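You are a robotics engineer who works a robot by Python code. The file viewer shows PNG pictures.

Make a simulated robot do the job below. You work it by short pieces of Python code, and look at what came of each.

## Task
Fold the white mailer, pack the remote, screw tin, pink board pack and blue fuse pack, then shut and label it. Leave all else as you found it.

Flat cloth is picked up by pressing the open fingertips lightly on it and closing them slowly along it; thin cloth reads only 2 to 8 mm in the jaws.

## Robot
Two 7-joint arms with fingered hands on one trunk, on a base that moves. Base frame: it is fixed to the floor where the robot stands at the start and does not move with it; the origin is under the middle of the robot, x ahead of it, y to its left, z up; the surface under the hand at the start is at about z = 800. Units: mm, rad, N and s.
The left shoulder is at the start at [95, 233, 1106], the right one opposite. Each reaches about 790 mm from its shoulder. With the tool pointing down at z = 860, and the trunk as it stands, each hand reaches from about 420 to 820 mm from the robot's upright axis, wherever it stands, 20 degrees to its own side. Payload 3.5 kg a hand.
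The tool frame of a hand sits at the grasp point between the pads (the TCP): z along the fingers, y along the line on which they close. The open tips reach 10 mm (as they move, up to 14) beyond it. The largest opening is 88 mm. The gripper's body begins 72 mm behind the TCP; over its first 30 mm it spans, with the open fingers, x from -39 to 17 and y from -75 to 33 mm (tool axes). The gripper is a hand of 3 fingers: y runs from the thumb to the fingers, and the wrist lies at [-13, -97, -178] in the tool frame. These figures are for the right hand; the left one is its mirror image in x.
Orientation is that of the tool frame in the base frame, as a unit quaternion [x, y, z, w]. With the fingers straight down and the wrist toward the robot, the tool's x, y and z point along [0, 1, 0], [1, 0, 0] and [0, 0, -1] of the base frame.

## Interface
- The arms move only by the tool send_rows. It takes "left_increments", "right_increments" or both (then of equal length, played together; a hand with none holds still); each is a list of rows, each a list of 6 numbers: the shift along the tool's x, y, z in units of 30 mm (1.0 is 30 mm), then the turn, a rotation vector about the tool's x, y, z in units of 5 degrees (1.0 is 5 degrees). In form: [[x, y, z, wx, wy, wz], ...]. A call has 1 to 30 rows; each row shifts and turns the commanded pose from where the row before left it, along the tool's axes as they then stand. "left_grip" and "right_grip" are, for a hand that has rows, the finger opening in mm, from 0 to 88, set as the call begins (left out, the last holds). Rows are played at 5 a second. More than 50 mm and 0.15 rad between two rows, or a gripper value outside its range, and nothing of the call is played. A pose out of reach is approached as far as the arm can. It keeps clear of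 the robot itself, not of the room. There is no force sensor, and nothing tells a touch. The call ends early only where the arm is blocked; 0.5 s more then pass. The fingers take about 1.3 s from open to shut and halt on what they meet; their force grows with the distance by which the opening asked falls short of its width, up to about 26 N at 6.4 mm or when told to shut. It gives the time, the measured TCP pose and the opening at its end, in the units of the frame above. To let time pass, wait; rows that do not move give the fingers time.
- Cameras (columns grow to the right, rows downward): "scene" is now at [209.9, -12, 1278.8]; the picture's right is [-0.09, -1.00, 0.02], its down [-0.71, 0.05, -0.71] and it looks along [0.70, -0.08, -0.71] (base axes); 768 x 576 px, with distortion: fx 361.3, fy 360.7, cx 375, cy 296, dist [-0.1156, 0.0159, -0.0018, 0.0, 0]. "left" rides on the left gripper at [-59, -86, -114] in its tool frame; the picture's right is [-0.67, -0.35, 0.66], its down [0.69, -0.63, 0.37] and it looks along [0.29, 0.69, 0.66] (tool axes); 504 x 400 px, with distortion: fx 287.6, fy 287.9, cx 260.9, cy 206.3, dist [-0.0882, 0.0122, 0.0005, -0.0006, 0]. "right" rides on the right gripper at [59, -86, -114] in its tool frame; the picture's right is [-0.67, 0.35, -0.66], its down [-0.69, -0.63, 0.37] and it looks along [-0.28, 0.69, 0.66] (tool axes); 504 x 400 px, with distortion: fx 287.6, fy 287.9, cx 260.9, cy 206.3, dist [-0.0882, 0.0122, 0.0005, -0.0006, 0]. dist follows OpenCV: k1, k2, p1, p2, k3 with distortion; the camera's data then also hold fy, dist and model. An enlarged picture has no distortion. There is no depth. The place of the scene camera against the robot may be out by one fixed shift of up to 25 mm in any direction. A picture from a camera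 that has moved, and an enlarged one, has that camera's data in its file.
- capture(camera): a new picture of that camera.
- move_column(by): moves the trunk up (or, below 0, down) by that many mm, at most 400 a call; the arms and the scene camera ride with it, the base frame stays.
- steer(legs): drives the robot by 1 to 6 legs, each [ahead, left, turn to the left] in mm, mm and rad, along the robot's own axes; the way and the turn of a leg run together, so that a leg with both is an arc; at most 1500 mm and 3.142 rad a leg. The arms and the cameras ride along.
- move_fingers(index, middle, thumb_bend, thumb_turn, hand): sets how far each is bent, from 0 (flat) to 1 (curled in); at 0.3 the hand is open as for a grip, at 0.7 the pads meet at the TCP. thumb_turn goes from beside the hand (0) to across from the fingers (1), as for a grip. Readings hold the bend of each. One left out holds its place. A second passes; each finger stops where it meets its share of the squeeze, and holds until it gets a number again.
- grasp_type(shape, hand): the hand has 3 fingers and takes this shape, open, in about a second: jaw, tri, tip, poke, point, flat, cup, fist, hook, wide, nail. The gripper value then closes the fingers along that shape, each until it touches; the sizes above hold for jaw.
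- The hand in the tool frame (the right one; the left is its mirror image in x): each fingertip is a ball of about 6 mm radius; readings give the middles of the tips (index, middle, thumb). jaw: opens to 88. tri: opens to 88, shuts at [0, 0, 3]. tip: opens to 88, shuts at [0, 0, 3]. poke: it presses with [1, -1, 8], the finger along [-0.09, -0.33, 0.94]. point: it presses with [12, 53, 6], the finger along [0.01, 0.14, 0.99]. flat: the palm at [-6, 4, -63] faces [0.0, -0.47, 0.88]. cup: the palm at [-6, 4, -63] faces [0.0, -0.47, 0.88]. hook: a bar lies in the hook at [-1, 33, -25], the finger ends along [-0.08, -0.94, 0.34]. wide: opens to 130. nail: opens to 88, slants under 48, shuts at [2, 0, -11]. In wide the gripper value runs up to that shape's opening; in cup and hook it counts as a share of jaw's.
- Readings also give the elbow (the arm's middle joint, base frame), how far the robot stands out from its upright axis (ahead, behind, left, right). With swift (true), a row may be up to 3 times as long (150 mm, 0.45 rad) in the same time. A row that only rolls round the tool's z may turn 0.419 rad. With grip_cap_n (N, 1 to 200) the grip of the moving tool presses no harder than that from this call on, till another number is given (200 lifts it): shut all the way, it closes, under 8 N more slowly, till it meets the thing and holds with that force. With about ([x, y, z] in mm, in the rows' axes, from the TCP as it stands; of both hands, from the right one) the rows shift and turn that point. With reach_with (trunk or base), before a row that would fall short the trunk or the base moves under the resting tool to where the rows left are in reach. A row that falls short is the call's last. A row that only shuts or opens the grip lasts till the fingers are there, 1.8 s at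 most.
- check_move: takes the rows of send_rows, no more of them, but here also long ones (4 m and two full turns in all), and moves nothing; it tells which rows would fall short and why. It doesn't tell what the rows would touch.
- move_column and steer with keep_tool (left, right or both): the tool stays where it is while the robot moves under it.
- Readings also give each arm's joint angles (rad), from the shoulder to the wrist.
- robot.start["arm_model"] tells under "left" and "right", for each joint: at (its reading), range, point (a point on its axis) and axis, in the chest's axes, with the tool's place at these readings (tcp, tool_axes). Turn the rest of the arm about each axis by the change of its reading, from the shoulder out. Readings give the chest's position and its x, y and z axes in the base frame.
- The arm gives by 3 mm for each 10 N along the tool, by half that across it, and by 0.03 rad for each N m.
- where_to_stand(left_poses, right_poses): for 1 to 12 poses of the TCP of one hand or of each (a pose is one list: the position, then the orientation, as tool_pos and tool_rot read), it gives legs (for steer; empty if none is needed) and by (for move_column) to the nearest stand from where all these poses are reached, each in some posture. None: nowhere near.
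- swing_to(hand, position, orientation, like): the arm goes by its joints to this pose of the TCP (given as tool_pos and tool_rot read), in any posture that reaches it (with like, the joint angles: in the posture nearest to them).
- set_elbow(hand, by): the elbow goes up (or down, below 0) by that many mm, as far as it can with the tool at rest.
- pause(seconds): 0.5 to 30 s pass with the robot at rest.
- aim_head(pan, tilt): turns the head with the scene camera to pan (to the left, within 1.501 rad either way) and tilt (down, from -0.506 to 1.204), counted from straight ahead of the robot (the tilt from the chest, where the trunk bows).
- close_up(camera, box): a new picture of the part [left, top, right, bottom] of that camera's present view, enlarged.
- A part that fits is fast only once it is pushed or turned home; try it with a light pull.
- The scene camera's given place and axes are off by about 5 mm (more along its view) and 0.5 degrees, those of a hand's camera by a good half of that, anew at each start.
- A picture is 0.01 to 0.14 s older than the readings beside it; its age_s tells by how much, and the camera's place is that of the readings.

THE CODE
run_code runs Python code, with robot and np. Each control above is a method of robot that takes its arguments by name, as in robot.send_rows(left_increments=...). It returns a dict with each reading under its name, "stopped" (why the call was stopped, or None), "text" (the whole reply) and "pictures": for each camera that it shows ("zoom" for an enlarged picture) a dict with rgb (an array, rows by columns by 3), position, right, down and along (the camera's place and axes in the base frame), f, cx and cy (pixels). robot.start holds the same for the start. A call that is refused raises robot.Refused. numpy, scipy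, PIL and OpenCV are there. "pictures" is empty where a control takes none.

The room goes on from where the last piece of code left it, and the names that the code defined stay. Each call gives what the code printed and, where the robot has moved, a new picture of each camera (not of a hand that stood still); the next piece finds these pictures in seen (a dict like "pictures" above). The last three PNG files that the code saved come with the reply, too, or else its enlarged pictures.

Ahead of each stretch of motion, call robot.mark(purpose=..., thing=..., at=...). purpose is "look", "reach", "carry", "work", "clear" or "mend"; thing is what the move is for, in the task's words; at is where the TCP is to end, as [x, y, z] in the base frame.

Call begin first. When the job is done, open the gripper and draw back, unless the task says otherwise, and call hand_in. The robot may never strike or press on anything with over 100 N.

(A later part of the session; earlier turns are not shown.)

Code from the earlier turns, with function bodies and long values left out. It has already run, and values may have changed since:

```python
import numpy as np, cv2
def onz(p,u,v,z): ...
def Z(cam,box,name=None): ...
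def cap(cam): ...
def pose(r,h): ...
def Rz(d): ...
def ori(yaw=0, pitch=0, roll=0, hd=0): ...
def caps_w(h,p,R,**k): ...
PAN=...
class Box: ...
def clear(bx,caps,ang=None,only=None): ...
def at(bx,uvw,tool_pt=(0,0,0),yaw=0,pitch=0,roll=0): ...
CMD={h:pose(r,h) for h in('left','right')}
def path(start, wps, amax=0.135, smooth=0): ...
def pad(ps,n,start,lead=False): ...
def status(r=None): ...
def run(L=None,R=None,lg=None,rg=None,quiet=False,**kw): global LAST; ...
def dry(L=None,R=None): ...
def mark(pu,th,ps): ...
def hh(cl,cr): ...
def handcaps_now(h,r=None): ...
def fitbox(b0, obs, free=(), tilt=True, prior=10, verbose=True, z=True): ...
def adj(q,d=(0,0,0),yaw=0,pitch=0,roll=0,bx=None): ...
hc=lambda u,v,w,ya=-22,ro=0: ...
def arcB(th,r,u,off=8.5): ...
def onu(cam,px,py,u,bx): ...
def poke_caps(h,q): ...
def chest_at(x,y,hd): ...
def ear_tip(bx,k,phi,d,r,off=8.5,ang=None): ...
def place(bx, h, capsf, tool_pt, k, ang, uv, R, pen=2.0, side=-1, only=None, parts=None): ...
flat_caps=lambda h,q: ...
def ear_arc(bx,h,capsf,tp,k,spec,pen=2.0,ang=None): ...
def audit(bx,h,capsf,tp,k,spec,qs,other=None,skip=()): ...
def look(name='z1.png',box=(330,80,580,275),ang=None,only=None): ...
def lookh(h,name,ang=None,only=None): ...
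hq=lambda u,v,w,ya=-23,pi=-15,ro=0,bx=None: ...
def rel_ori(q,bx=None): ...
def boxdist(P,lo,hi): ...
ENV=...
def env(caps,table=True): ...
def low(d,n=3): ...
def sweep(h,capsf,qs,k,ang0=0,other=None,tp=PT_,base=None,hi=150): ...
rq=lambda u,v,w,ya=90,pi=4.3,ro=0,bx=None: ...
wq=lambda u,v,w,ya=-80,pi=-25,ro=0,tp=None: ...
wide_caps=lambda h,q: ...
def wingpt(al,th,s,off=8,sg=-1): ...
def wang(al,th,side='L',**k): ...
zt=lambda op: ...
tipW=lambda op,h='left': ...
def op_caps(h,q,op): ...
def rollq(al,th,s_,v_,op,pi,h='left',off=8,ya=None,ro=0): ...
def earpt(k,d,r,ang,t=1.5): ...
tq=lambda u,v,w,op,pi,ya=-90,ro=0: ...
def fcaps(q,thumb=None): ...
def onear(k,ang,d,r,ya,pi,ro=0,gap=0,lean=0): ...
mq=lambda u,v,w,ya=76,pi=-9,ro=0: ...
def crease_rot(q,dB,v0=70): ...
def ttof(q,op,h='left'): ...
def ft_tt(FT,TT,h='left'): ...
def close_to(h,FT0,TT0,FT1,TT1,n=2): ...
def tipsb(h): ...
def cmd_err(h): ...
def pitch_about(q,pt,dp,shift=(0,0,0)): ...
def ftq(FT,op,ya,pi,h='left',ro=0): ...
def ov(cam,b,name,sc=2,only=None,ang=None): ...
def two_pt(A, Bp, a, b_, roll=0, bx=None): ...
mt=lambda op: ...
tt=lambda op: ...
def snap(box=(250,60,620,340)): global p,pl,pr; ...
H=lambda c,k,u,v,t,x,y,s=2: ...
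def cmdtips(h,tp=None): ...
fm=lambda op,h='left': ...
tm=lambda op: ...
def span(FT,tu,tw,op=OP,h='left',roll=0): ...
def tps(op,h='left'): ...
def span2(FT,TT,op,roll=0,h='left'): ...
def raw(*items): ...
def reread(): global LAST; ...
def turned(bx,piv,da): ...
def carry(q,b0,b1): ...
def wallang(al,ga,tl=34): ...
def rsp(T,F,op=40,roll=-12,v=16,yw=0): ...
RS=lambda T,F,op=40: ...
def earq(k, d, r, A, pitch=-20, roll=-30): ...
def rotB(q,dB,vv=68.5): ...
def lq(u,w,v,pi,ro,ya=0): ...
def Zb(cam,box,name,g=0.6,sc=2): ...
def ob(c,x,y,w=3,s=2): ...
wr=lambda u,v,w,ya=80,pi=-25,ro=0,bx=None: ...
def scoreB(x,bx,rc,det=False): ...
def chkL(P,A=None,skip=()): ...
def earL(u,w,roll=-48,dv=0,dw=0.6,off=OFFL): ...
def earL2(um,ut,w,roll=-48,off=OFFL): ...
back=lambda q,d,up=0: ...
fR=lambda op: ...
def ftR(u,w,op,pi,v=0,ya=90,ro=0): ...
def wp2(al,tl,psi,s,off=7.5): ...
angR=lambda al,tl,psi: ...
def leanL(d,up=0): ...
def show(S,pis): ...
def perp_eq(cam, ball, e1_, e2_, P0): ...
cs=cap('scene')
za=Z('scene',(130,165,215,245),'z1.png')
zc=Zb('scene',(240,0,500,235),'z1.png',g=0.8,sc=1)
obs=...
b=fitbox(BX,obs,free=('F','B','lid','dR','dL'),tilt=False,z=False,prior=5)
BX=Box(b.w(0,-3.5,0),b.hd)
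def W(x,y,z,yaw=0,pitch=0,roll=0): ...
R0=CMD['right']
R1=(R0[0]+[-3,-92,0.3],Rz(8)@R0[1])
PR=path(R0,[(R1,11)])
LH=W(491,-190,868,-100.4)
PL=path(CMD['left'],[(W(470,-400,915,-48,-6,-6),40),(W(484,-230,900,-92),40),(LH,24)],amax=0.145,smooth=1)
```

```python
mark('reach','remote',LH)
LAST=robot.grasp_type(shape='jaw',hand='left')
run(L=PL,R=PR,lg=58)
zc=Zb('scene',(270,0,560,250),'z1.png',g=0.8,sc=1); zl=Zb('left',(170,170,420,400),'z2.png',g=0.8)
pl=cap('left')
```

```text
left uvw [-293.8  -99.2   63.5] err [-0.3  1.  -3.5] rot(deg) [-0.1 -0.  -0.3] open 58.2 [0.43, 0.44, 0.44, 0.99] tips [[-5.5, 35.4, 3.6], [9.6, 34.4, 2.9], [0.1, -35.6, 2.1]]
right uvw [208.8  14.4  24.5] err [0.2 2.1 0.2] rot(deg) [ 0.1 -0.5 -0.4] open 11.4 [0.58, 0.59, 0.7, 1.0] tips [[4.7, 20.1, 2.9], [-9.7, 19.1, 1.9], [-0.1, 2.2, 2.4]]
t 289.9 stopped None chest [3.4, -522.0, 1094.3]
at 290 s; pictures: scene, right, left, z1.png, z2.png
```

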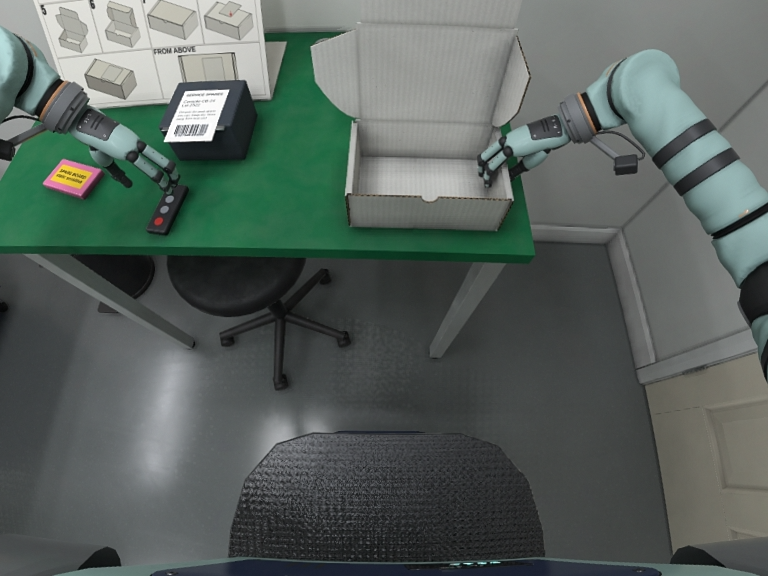

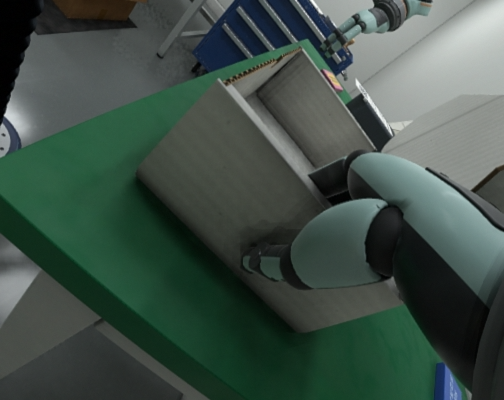

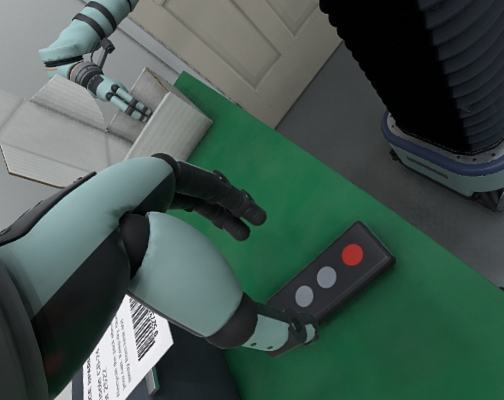

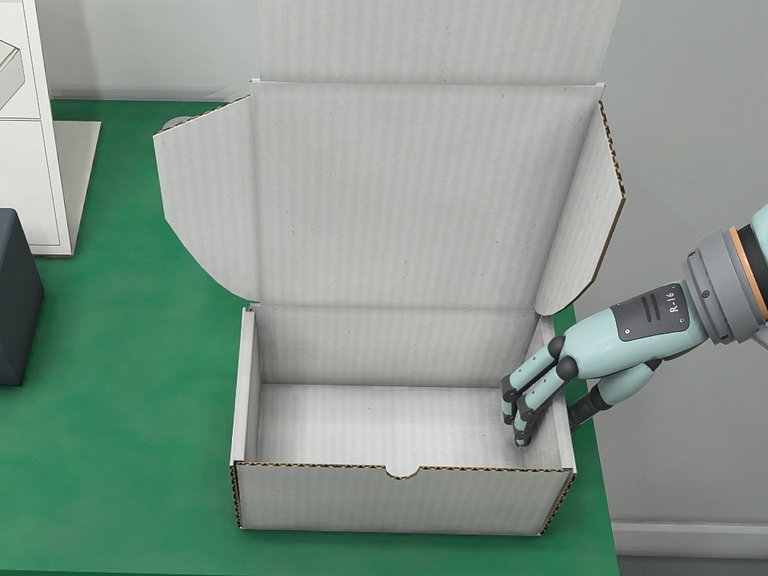

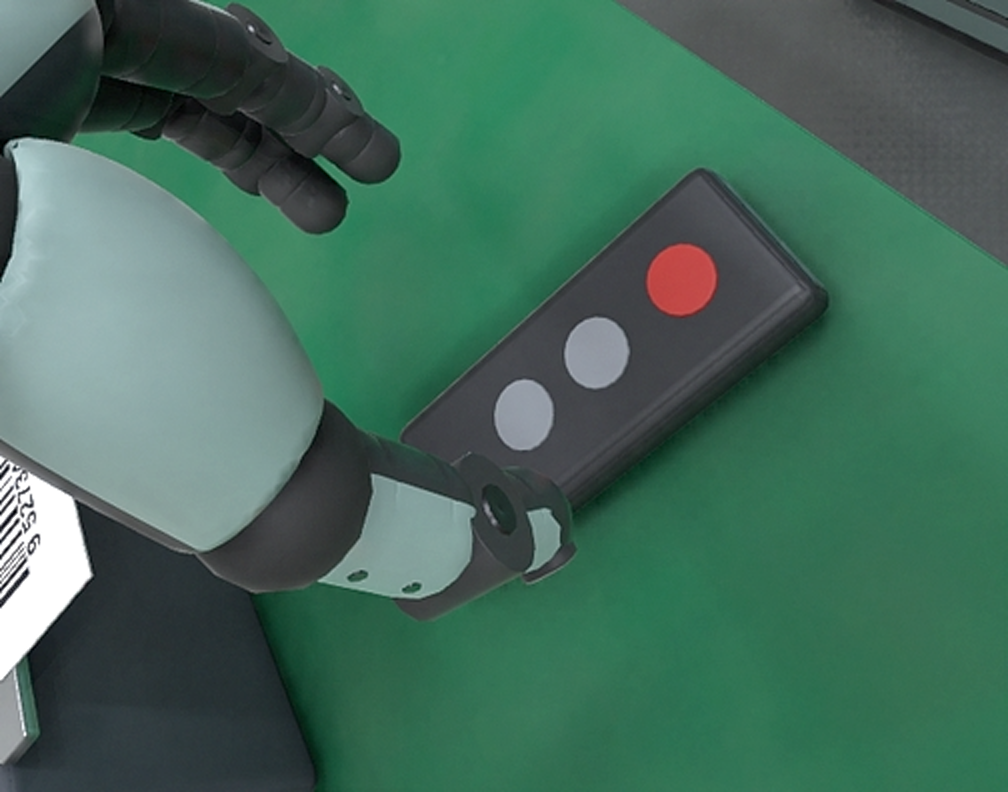

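```python
s2=lambda x,y:((x+.5)/2-.5,(y+.5)/2-.5)
for xy in ((682,279),(597,353),(524,414)): print(onz(zl,*s2(*xy),815))
print([onz(zl,*s2(*xy),813) for xy in ((701,168),(400,437),(815,290))])
b0=Box(np.array([522,-590,801.]),-2); b0.ang=dict(BX.ang)
obs=[H(zc,'F',-105,-138,1.5,237,463,1),H(zc,'F',105,-138,1.5,570,471,1),H(zc,'oL',-108,-70.5,0,240,528,1),H(zc,'oR',108,-70.5,0,542,535,1),H(zc,'lid',-98,272,1.5,253,80,1),H(zc,'lid',98,272,1.5,602,84,1),H(zc,'dL',-158,245,1.5,154,137,1),H(zc,'dR',158,245,1.5,624,197,1),H(zc,'oL',-177.2,70.5,1.5,245,308,1),H(zc,'base',-100.5,68.5,3,261,383,1)]
b=fitbox(b0,obs,free=('F','B','lid','dR','dL'),tilt=False,z=False,prior=5)
BX=Box(b.w(0,-3.5,0),b.hd); BX.ang=dict(b.ang); print(tipsb('right'))
zt_=Z('scene',(310,25,365,65),'z1.png'); zr=Zb('right',(400,330,504,400),'z2.png')
```

```text
[ 465.7 -185.6  815. ]
[ 487.7 -189.3  815. ]
[ 507.4 -193.1  815. ]
[array([ 446.7, -198.8,  813. ]), array([ 534.6, -214.3,  813. ]), array([ 452.1, -166.4,  813. ])]
o [ 525.1 -589.7  801. ] rel [-0.4  3.1  0. ] hd -2.0 tilt [0. 0. 0.] {'oL': 90.0, 'tL': 90.0, 'iL': 90.0, 'F': 92.4, 'B': 80.4, 'eBR': 87.4, 'eFR': 87.0, 'lid': 3.8, 'dR': 77.6, 'oR': 90.0, 'eFL': 90.0, 'eBL': 90.0, 'tR': 90.0, 'iR': 90.0, 'dL': 3.6}
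res [2.5 2.8 0.2 1.2 1.3 2.7 1.  0.9 1.5 1. ]
[[ 94.7  -2.9  25. ]
 [ 95.3  11.6  25.8]
 [112.3   2.6  22.5]]
at 290 s; pictures: z1.png, z2.png
```

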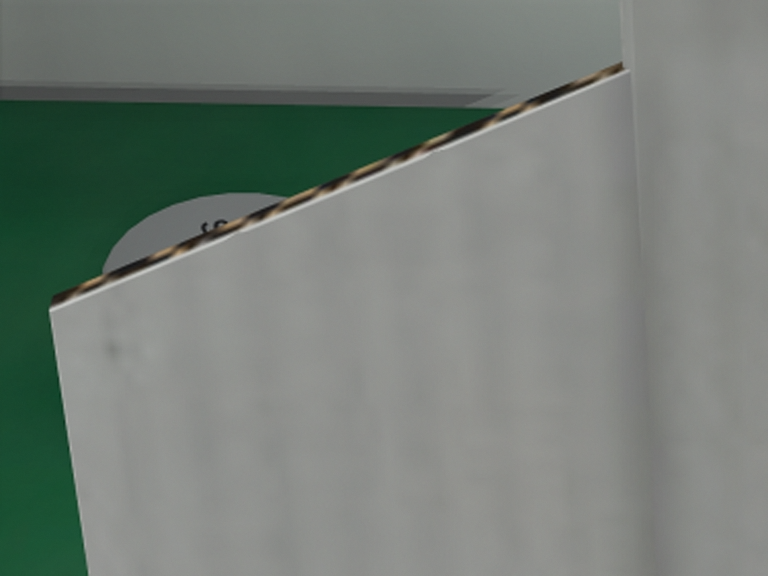

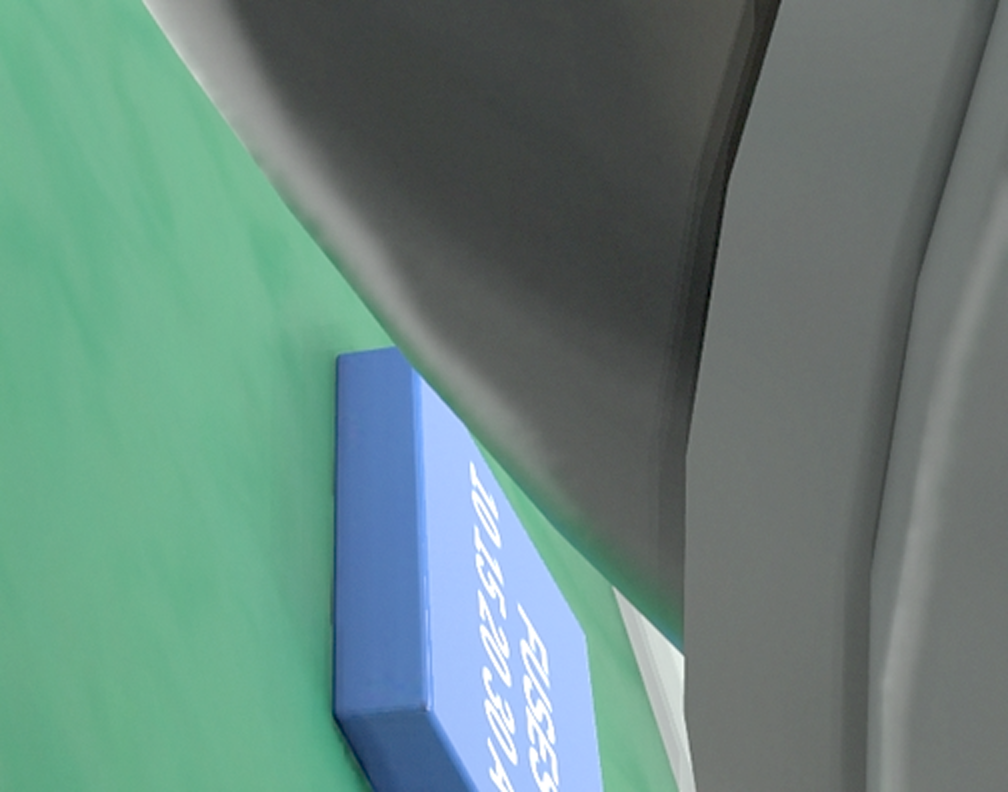

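```python
eL=pose(LAST,'left')[0]-CMD['left'][0]; print(eL)
LG=W(493.4-eL[0]-1,-190.3-eL[1],813-eL[2],-100.4)
PL=path(CMD['left'],[(adj(LG,(0,0,14)),22),(LG,8)],smooth=1)
mark('reach','remote',LG)
run(L=PL,R=[CMD['right']],rg=50,grip_cap_n=200,quiet=True); print(pose(LAST,'left')[0])
run(L=[LG],lg=0)
print(pose(LAST,'left')[0],tipsb('right'))
zc=Zb('scene',(440,110,560,235),'z1.png',g=0.8,sc=1); zl=Zb('left',(170,170,420,400),'z2.png',g=0.8); zr=Zb('right',(190,50,330,190),'z3.png',g=0.7)
```

```text
[ 1.   0.1 -3.5]
[ 494.  -191.   813.7]
left uvw [-397.3  -41.3   12.7] err [ 0.6  2.5 -2.8] rot(deg) [-0.1  0.  -0.3] open 25.4 [0.58, 0.58, 0.55, 1.0] tips [[-6.4, 18.8, 2.9], [8.7, 19.2, 2.6], [0.5, -23.5, 2.7]]
right uvw [114.8   2.3  24.4] err [0.5 1.7 0.1] rot(deg) [ 0.  -0.4 -0.4] open 51.1 [0.46, 0.47, 0.46, 1.0] tips [[5.4, 32.3, 3.9], [-8.1, 31.9, 2.8], [-0.2, -31.8, 3.2]]
t 293.3 stopped None chest [3.3, -521.9, 1094.3]
[ 493.9 -191.1  813.7] [[ 82.6  -4.4  26. ]
 [ 82.6   9.2  27. ]
 [145.6   3.8  15.9]]
at 293 s; pictures: scene, right, left, z1.png, z2.png, z3.png
```

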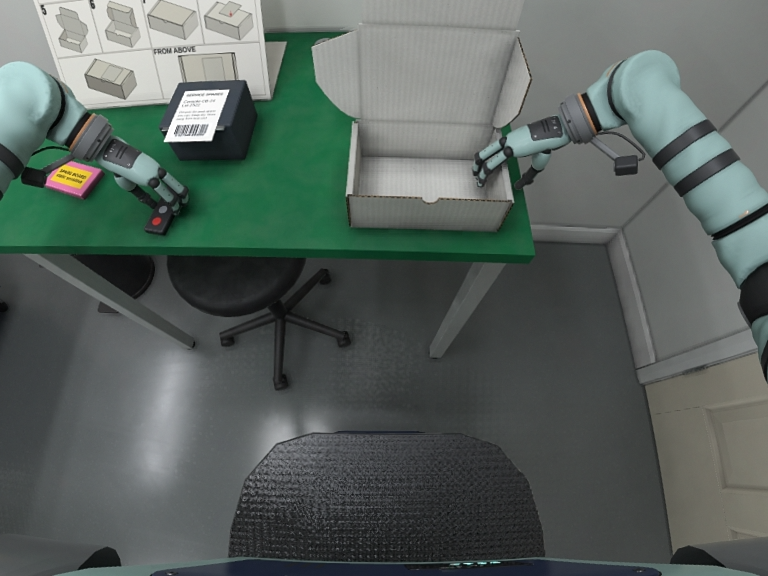

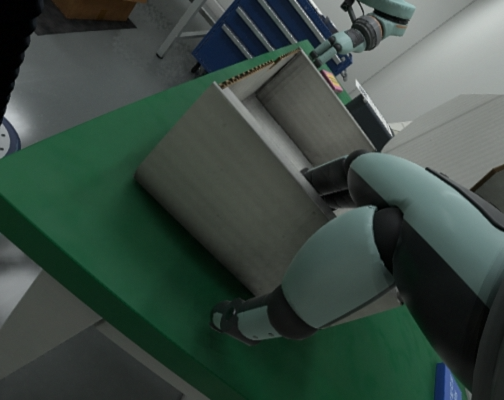

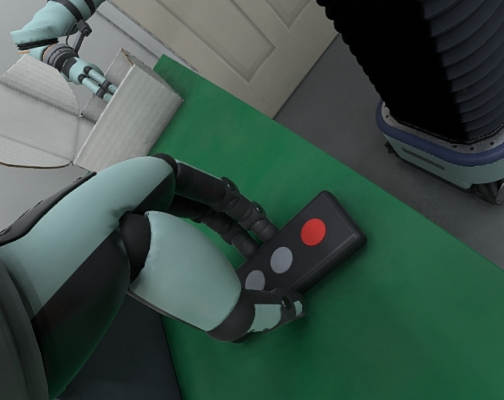

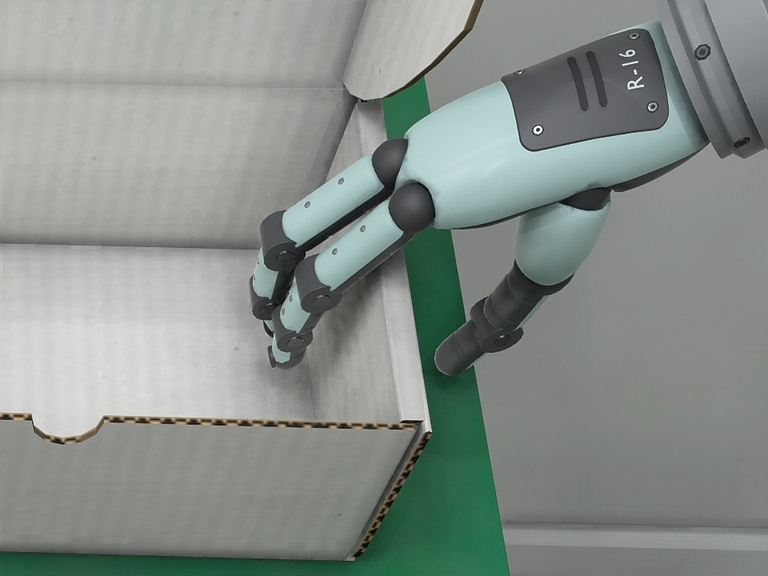

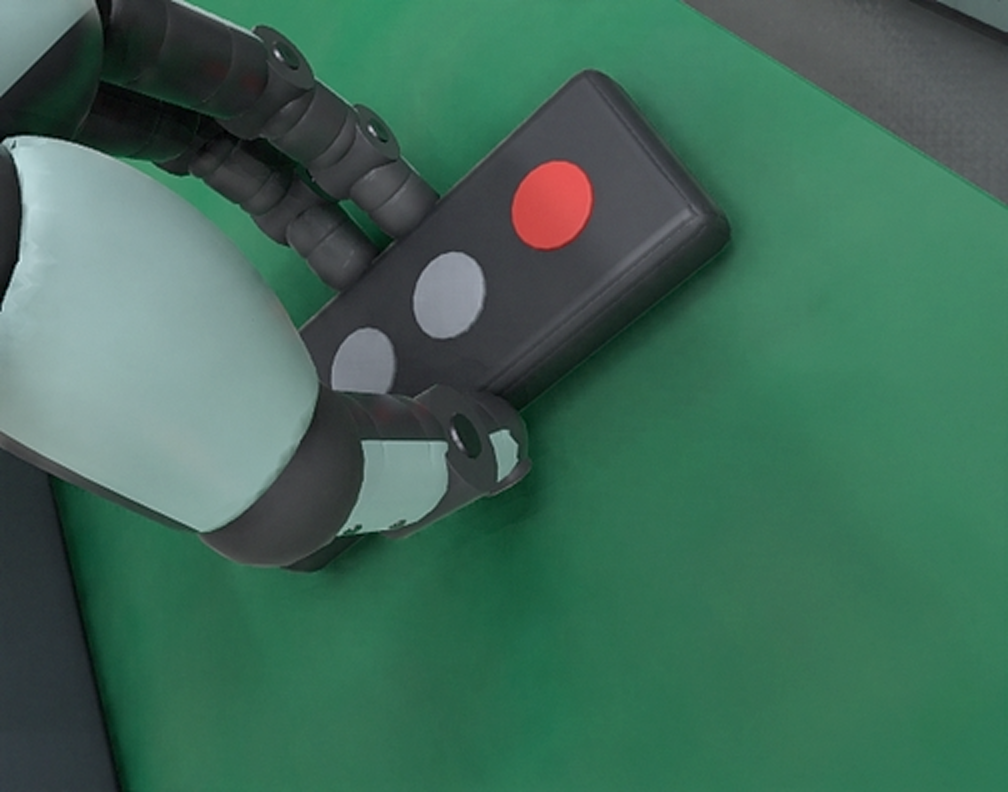

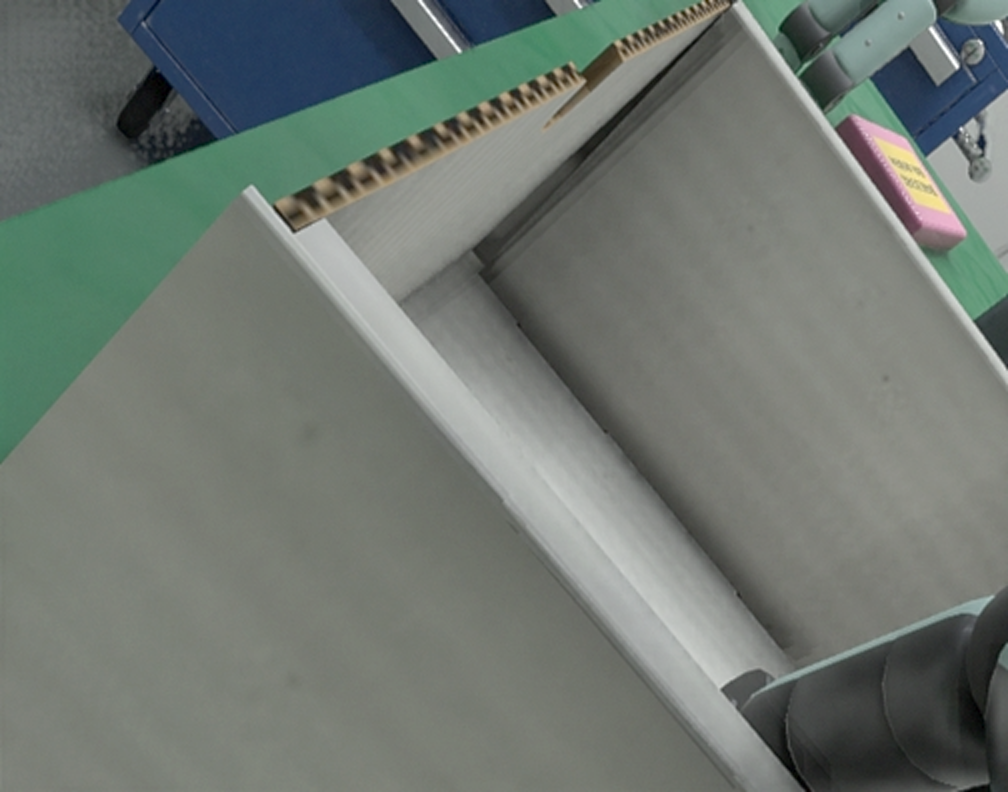

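```python
import inspect
status()
```

```text
left uvw [-397.3  -41.3   12.7] err [ 0.6  2.5 -2.8] rot(deg) [-0.1  0.  -0.3] open 25.4 [0.58, 0.58, 0.55, 1.0] tips [[-6.4, 18.8, 2.9], [8.7, 19.2, 2.6], [0.5, -23.5, 2.7]]
right uvw [114.8   2.3  24.4] err [0.5 1.7 0.1] rot(deg) [ 0.  -0.4 -0.4] open 51.1 [0.46, 0.47, 0.46, 1.0] tips [[5.4, 32.3, 3.9], [-8.1, 31.9, 2.8], [-0.2, -31.8, 3.2]]
t 293.3 stopped None chest [3.3, -521.9, 1094.3]
at 293 s; pictures: none, as the robot has not moved
```

```python
sc=cap('scene'); pl=cap('left'); pr=cap('right')
ov(sc,BX,'z1.png',2); ov(pl,BX,'z2.png'); ov(pr,BX,'z3.png')
print(BX.o,BX.hd,BX.ang)
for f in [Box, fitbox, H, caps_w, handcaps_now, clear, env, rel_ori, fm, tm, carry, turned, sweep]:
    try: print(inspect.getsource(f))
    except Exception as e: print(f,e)
print(PAN); print(ENV)
```

```text
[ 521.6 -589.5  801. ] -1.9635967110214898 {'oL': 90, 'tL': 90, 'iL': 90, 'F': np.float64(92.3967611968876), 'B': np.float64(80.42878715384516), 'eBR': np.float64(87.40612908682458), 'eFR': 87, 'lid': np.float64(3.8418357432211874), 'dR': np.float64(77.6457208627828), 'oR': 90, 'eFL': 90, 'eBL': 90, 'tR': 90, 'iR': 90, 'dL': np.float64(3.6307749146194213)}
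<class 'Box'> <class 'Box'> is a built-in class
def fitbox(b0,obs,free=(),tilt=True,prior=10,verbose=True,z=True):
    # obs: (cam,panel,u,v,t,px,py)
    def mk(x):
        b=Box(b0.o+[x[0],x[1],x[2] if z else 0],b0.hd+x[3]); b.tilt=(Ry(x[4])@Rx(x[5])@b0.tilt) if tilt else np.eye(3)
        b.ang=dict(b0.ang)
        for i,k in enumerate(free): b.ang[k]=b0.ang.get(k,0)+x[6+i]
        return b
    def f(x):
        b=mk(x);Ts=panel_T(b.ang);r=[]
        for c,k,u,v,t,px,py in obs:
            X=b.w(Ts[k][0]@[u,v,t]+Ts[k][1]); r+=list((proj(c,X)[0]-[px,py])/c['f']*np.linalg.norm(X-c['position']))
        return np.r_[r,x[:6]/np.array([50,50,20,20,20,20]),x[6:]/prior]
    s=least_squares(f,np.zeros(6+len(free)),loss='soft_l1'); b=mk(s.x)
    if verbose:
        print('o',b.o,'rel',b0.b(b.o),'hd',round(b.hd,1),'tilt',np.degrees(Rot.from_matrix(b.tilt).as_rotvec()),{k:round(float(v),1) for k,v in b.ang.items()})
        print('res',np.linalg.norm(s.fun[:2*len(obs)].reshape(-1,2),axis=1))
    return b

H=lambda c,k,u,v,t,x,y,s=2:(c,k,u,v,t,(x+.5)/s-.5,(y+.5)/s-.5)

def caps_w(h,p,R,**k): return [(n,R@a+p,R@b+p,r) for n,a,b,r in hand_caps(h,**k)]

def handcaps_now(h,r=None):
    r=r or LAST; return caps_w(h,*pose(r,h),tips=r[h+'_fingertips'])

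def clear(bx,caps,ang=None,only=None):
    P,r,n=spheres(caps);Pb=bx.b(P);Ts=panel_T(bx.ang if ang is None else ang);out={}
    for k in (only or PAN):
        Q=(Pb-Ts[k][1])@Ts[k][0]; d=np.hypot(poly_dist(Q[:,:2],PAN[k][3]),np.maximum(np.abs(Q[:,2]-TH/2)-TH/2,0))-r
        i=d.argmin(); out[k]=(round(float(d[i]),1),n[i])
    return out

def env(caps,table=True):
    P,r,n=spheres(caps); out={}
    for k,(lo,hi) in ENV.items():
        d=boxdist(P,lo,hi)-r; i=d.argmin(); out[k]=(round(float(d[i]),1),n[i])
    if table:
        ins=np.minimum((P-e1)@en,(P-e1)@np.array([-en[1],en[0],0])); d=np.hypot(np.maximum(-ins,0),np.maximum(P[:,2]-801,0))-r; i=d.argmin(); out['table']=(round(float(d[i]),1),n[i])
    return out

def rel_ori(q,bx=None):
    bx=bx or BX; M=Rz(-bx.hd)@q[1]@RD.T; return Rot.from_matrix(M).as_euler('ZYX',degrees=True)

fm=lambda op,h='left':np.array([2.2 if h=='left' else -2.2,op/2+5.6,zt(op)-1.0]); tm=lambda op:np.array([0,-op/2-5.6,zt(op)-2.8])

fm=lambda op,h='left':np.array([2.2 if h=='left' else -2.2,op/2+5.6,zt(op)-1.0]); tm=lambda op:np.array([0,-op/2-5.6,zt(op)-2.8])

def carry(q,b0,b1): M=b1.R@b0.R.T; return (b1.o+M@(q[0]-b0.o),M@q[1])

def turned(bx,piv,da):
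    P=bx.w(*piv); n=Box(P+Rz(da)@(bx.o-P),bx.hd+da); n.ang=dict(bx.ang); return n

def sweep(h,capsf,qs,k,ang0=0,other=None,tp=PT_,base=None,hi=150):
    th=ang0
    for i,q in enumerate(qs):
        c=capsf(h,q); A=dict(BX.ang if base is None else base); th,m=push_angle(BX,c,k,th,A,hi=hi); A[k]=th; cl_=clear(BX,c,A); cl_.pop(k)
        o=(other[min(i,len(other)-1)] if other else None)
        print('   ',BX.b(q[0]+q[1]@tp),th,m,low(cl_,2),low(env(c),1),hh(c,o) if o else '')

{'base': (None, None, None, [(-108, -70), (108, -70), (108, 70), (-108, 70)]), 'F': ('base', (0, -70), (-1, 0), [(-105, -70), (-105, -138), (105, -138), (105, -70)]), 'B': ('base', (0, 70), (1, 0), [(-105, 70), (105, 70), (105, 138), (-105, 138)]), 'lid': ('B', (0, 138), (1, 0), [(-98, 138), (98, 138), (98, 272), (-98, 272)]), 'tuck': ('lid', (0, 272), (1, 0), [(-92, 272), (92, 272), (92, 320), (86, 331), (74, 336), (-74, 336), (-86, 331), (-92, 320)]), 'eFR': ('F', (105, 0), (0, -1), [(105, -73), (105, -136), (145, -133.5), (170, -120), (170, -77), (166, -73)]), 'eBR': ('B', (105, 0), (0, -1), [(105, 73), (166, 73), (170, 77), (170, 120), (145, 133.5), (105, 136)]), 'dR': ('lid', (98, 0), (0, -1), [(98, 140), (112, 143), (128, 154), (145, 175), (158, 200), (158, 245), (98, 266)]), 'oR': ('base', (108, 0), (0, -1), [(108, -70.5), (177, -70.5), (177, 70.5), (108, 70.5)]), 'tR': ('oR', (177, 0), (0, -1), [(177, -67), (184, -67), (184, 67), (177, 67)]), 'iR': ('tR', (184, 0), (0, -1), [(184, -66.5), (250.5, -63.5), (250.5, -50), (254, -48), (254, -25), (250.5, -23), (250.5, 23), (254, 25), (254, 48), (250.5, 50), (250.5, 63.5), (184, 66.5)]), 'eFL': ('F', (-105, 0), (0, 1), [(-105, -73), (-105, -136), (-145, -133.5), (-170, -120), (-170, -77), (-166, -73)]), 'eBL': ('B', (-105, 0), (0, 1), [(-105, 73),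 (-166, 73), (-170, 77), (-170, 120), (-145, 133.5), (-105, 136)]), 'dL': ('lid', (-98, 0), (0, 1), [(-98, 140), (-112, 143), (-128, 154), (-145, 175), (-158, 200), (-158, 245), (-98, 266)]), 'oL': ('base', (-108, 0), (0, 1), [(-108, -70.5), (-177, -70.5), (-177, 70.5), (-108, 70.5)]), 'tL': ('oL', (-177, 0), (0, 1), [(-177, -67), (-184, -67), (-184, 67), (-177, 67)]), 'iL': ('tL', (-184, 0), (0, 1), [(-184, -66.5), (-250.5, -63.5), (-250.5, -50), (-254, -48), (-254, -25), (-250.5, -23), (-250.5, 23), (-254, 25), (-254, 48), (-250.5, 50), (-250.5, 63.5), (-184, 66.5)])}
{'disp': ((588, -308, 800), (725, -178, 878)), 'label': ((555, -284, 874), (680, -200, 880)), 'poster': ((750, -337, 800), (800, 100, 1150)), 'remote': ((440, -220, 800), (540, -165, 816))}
at 293 s; pictures: z1.png, z2.png, z3.png
```

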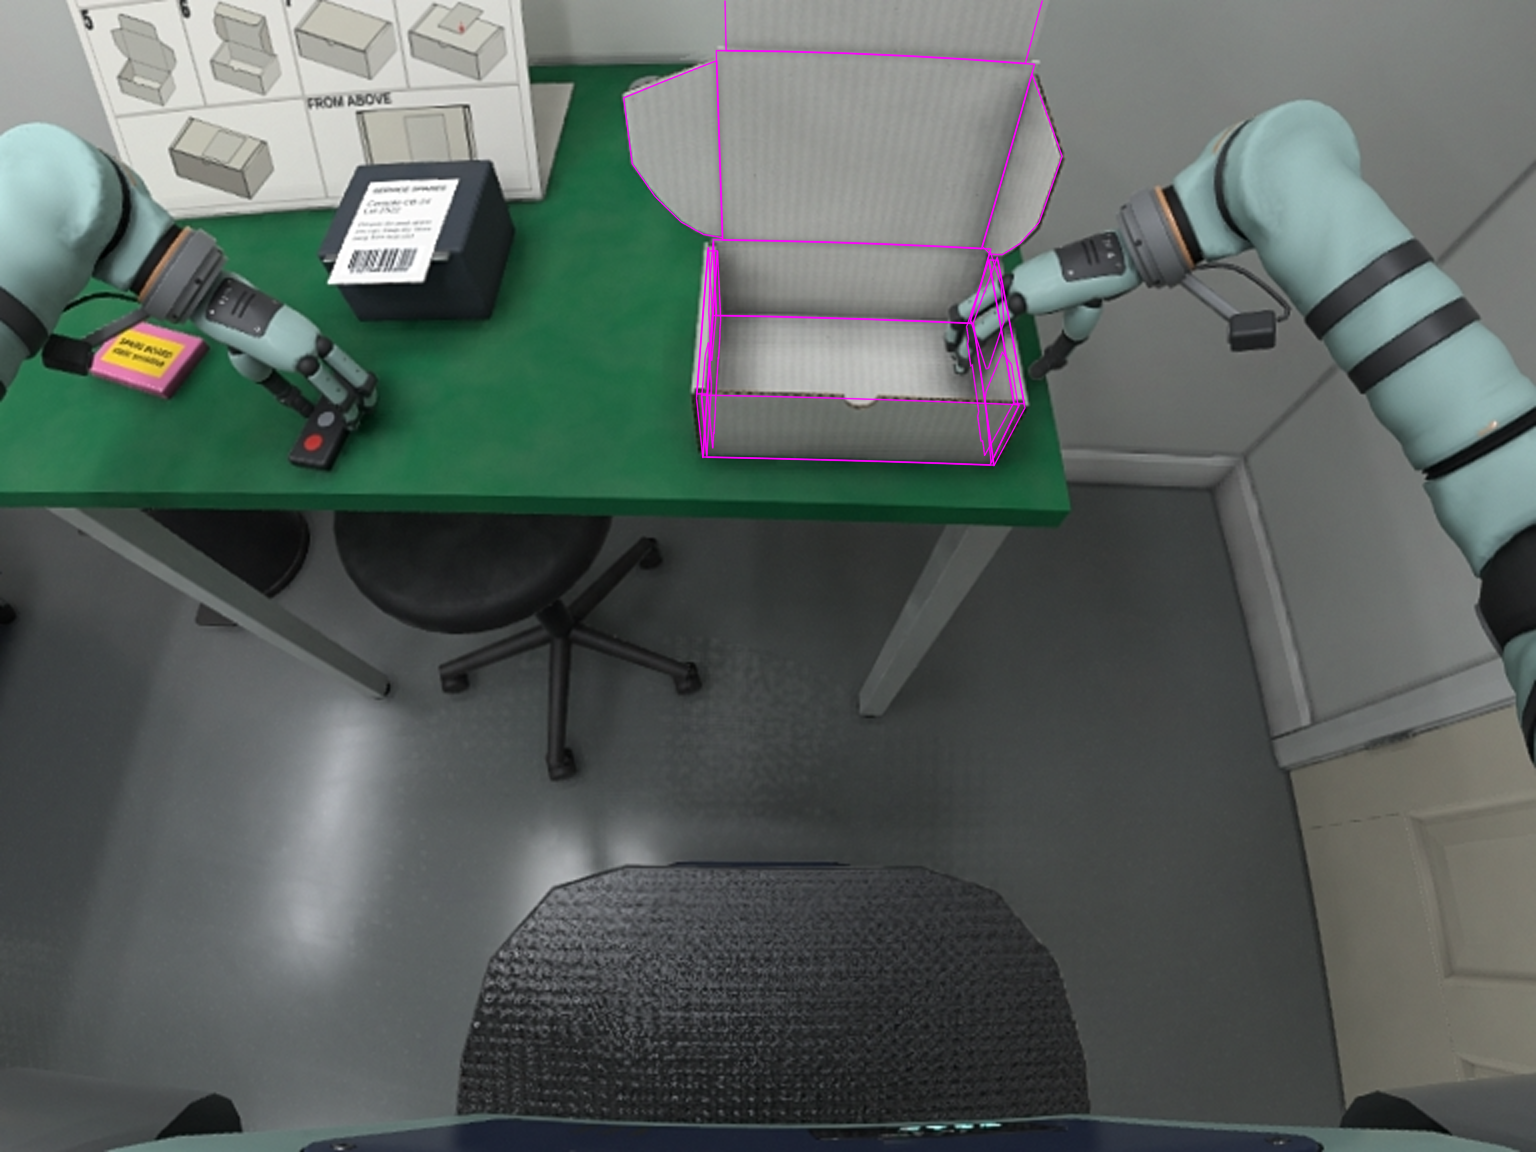

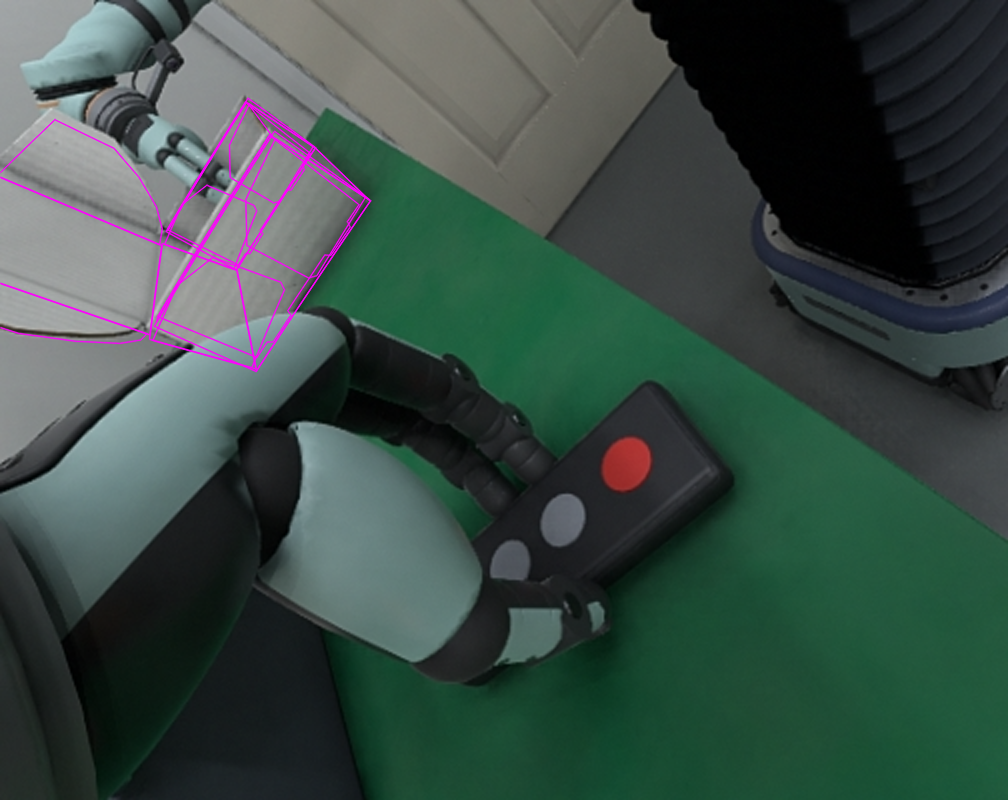

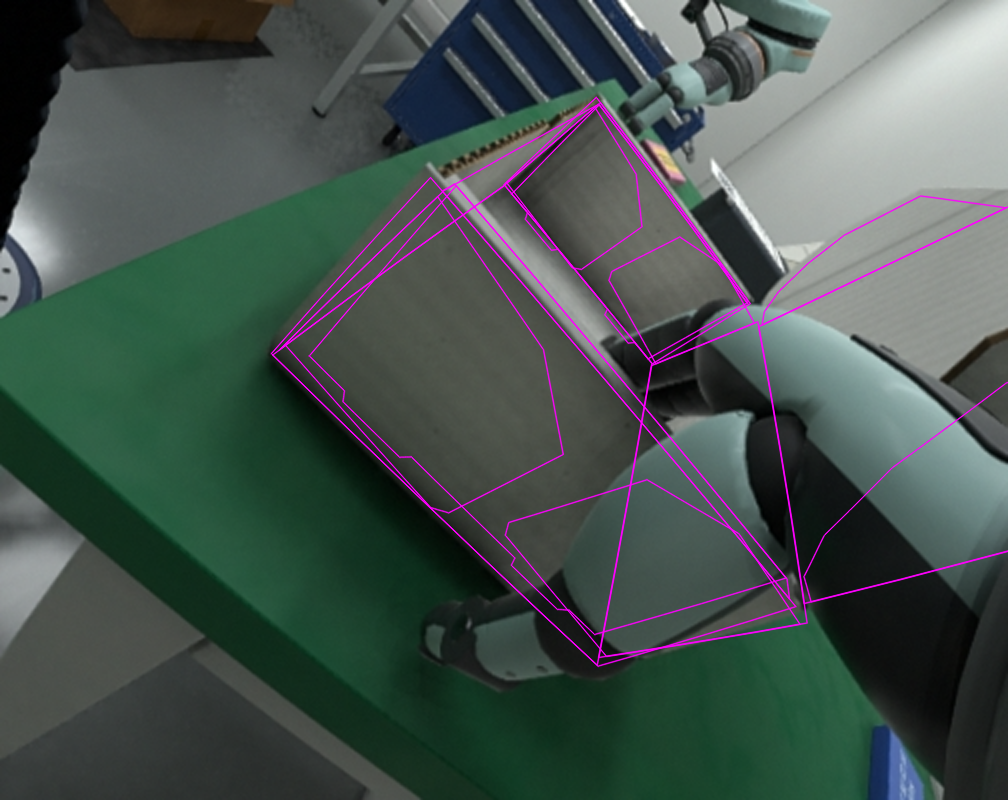

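```python
z1=Zb('scene',(110,160,230,250),'z1.png',0.7,1)
z2=Zb('left',(220,170,400,330),'z2.png',0.7,2)
print(z1['rgb'].shape,z2['rgb'].shape)
# remote corners from the left cam
for nm,xy in dict(a=(655,381),b=(730,468)).items():
    print(nm,onz(pl,*s2(*xy),814))
print(pose(LAST,'left'), CMD['left'])
print(LAST['text'])
```

```text
(576, 768, 3) (396, 504, 3)
a [ 445.6 -190.9  814. ]
b [ 451.3 -159.6  814. ]
(array([ 493.9, -191.1,  813.7]), array([[ 1. , -0.2, -0. ],
       [-0.2, -1. ,  0. ],
       [-0. ,  0. , -1. ]])) (array([ 491.4, -190.4,  816.5]), array([[ 1. , -0.2,  0. ],
       [-0.2, -1. ,  0. ],
       [ 0. ,  0. , -1. ]]))
time: 293.3
left_tool_pos: [493.9, -191.1, 813.7]
left_tool_rot: [0.996, -0.093, -0.001, 0.0]
left_opening: 25.4
left_shape: jaw
left_bend: [0.58, 0.58, 0.55, 1.0]
left_fingertips: [[-6.4, 18.8, 2.9], [8.7, 19.2, 2.6], [0.5, -23.5, 2.7]]
left_joint angles: [0.916, 1.119, -0.616, 1.271, 2.498, -1.847, -0.946]
left_elbow: [235.0, -57.5, 1008.1]
right_tool_pos: [520.0, -704.4, 825.4]
right_tool_rot: [-0.003, 0.996, 0.084, 0.0]
right_opening: 51.1
right_shape: wide
right_bend: [0.46, 0.47, 0.46, 1.0]
right_fingertips: [[5.4, 32.3, 3.9], [-8.1, 31.9, 2.8], [-0.2, -31.8, 3.2]]
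right_joint angles: [0.979, 0.838, -0.572, 1.367, 2.26, -1.59, -0.675]
right_elbow: [260.6, -935.8, 963.1]
left joints allow a turn about the tool's z of: [3.142, -2.967]
trunk travel left (down, up): [-175.0, 280.0]
robot x, y, heading: [-35.9, -523.6, -0.01]
stands out: [629.0, 260.0, 542.0, 487.0]
chest position: [3.3, -521.9, 1094.3]
chest axes: [[0.9776, -0.0144, -0.2099], [0.0147, 0.9999, -0.0005], [0.2099, -0.0026, 0.9777]]
head pan, tilt: [0.002, 0.951]
at 293 s; pictures: z1.png, z2.png
```

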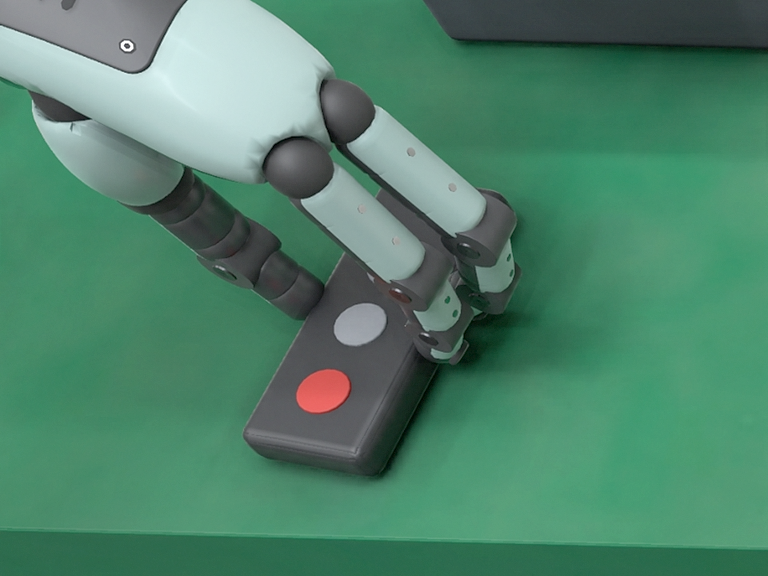

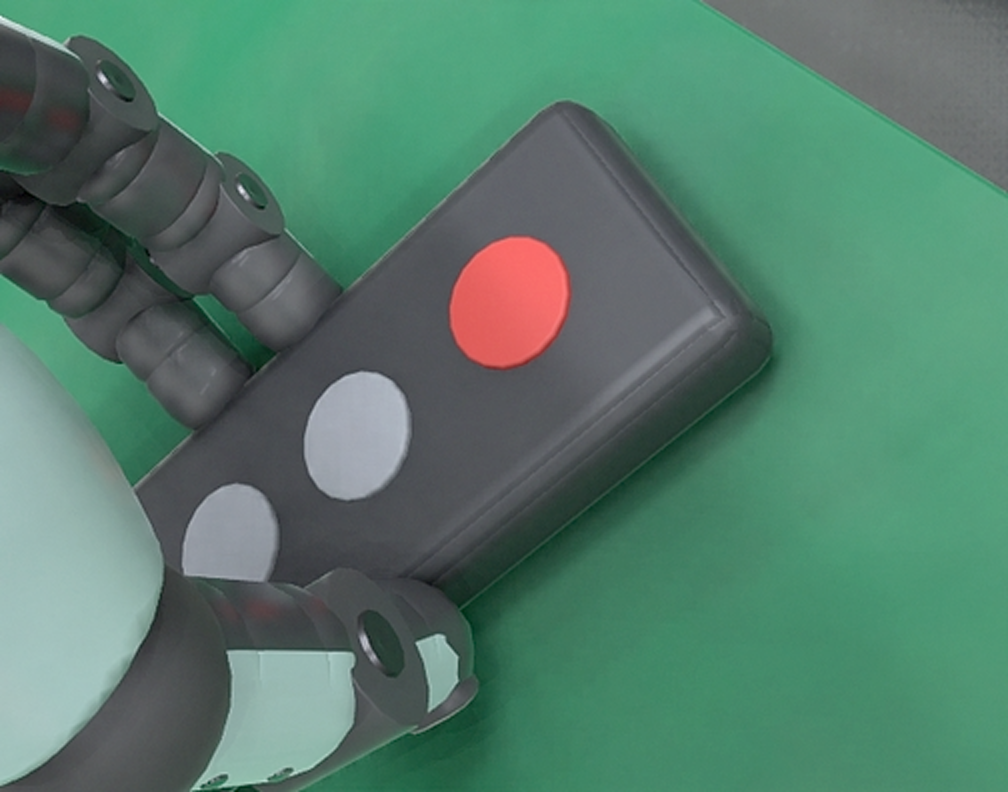

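```python
print('room corner',onz(sc,622,232,0),onz(sc,643,385,0),onz(sc,700,372,0))
# remote centre in tool frame
pL,RL=pose(LAST,'left')
a=onz(z2,*s2(562,108),814); b=onz(z2,*s2(722,313),814); print(a,b,np.linalg.norm(a-b))
for nm,xy in dict(red=(510,302),g1=(357,436),g2=(231,545)).items():
    X=onz(z2,*s2(*xy),815); print(nm,X,(X-pL)@RL)
print((a-pL)@RL,(b-pL)@RL)
for u in(-56,-52,-48,-44):
  for op in(30,46):
    q=at(BX,(u,8,16),yaw=-90)
    c=caps_w('left',*q,tips=tps(op,'left'))
    print(u,op,low(clear(BX,c),3))
```

```text
room corner [  984.8 -1592.4     0. ] [  327.6 -1491.2     0. ] [  362.3 -1754.6     0. ]
[ 447.1 -191.9  814. ] [ 453.6 -162.3  814. ] 30.30318007627166
red [ 465.9 -180.7  815. ] [-29.5  -5.   -1.2]
g1 [ 487.5 -185.3  815. ] [-7.3 -4.5 -1.3]
g2 [ 506.9 -189.6  815. ] [12.5 -3.9 -1.3]
[-45.9   9.5  -0.2] [-45.  -20.8  -0.2]
-56 30 [('iL', 1.5, 'thenar'), ('base', 2.2, 'idxtip'), ('tL', 2.8, 'thenar')]
-56 46 [('iL', -2.5, 'thumb'), ('tL', 1.4, 'thenar'), ('base', 1.5, 'idxtip')]
-52 30 [('base', 2.2, 'idxtip'), ('iL', 5.5, 'thenar'), ('tL', 6.7, 'thenar')]
-52 46 [('base', 1.5, 'idxtip'), ('iL', 1.5, 'thumb'), ('tL', 5.3, 'thenar')]
-48 30 [('base', 2.2, 'idxtip'), ('iL', 9.4, 'thenar'), ('tL', 10.7, 'thenar')]
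-48 46 [('base', 1.5, 'idxtip'), ('iL', 5.5, 'thumb'), ('tL', 9.3, 'thenar')]
-44 30 [('base', 2.2, 'idxtip'), ('iL', 13.4, 'thenar'), ('tL', 14.7, 'thenar')]
-44 46 [('base', 1.5, 'idxtip'), ('iL', 9.5, 'thumb'), ('tL', 13.3, 'thenar')]
at 293 s; pictures: none, as the robot has not moved
```

```python
ENV.pop('remote',None)
L0=CMD['left'];R0=CMD['right']
Lpl=at(BX,(-45,8,18.5),yaw=-90)
Lab=at(BX,(-45,4,100),yaw=-90)
Lp=path(L0,[((L0[0]+[0,-5,35],L0[1]),14),(W(510,-330,912,-97),40),(at(BX,(-75,2,108),yaw=-91),40),(Lab,30),(at(BX,(-45,7,40),yaw=-90),25),(Lpl,10)],smooth=1)
Rw=W(535,-790,935,50,0,0)
Rp=path(R0,[(adj(R0,(0,-6,75)),22),(adj(R0,(25,-12,100)),30),(Rw,30)],smooth=1)
print(len(Lp),len(Rp))
Rp2=pad(Rp,len(Lp),R0)
def remcaps(q):
    p_,R_=q; return [('rem',p_+R_@np.array([-40,y,6.]),p_+R_@np.array([40,y,6.]),7) for y in(-15,6)]
for ql,qr in zip(Lp,Rp2):
    cl=caps_w('left',*ql,tips=LAST['left_fingertips'])+remcaps(ql); cr=caps_w('right',*qr,tips=LAST['right_fingertips'])
    print(BX.b(ql[0]),low(clear(BX,cl),1),low(env(cl),1),'|',BX.b(qr[0]),low(clear(BX,cr),2),hh(cl,cr))
dry(Lp,Rp)
```

```text
17 11
[-396.   -43.8   28.9] [('dL', 233.4, 'mid')] [('table', 15.9, 'rem')] | [114.4  -1.   44.3] [('dR', 9.3, 'palm'), ('iR', 10.8, 'idx')] (425.8, 'mid', 'mid')
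[-390.8  -43.1   42.6] [('dL', 226.6, 'mid')] [('table', 29.6, 'rem')] | [114.4  -2.6  64.3] [('dR', 5.6, 'palm'), ('iR', 10.8, 'idxtip')] (420.9, 'mid', 'mid')
[-374.2  -40.4   57.1] [('dL', 209.6, 'mid')] [('label', 22.0, 'rem')] | [115.6  -4.4  84.3] [('dR', 9.4, 'palm'), ('iR', 15.9, 'idxtip')] (405.6, 'mid', 'mid')
[-344.3  -35.3   72.5] [('dL', 180.6, 'mid')] [('label', 9.3, 'rem')] | [122.7  -7.1 103.9] [('dR', 15.0, 'palm'), ('tR', 28.8, 'idxtip')] (382.8, 'mid', 'mid')
[-309.4  -29.2   88.2] [('dL', 148.4, 'mid')] [('label', 3.8, 'rem')] | [136.1  -8.8 119.1] [('dR', 20.7, 'mid'), ('tR', 42.1, 'idxtip')] (361.1, 'mid', 'mid')
[-274.   -23.3  101.7] [('dL', 118.7, 'mid')] [('label', 20.6, 'rem')] | [148.8  -6.2 125.6] [('dR', 16.0, 'mid'), ('tR', 48.6, 'idxtip')] (337.7, 'mid', 'idx')
[-237.2  -18.   108.8] [('dL', 90.1, 'rem')] [('disp', 47.8, 'rem')] | [159.1  -1.1 127.5] [('dR', 11.3, 'mid'), ('tR', 51.9, 'idxtip')] (310.1, 'mid', 'idx')
[-199.2  -13.2  110. ] [('dL', 62.1, 'rem')] [('disp', 75.3, 'rem')] | [169.3   4.3 129.1] [('dR', 16.5, 'mid'), ('tR', 56.5, 'idxtip')] (282.3, 'mid', 'idx')
[-160.7   -8.5  109.4] [('tL', 41.5, 'midtip')] [('table', 96.4, 'rem')] | [179.5   9.6 130.7] [('dR', 24.6, 'idx'), ('tR', 62.8, 'idxtip')] (255.0, 'mid', 'idx')
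[-122.2   -3.8  108.8] [('tL', 24.5, 'rem')] [('table', 95.8, 'rem')] | [189.7  14.9 132.4] [('dR', 34.0, 'idx'), ('lid', 68.7, 'mid')] (228.5, 'mid', 'idx')
[-85.8   0.4 106.8] [('tL', 21.8, 'rem')] [('table', 93.8, 'rem')] | [199.9  20.3 134. ] [('dR', 46.4, 'idx'), ('lid', 74.9, 'idx')] (205.1, 'mid', 'idx')
[-58.9   3.2  98.9] [('tL', 24.0, 'thumbtip')] [('table', 85.9, 'rem')] | [199.9  20.3 134. ] [('dR', 46.4, 'idx'), ('lid', 74.9, 'idx')] (179.6, 'mid', 'idx')
[-47.1   4.8  81.8] [('iL', 22.2, 'thumb')] [('table', 68.8, 'rem')] | [199.9  20.3 134. ] [('dR', 46.4, 'idx'), ('lid', 74.9, 'idx')] (170.4, 'mid', 'idx')
[-45.    6.   59.6] [('iL', 12.8, 'thumb')] [('table', 46.6, 'rem')] | [199.9  20.3 134. ] [('dR', 46.4, 'idx'), ('lid', 74.9, 'idx')] (172.1, 'mid', 'idx')
[-45.    7.   40.7] [('iL', 11.7, 'thumb')] [('table', 27.7, 'rem')] | [199.9  20.3 134. ] [('dR', 46.4, 'idx'), ('lid', 74.9, 'idx')] (175.1, 'mid', 'idx')
[-45.    7.5  28.2] [('iL', 11.7, 'thumb')] [('table', 15.2, 'rem')] | [199.9  20.3 134. ] [('dR', 46.4, 'idx'), ('lid', 74.9, 'idx')] (177.6, 'mid', 'idxtip')
[-45.    8.   18.5] [('base', 2.5, 'rem')] [('table', 5.5, 'rem')] | [199.9  20.3 134. ] [('dR', 46.4, 'idx'), ('lid', 74.9, 'idx')] (179.8, 'mid', 'idxtip')
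17 rows; ['every row is in reach']
at 293 s; pictures: scene
```

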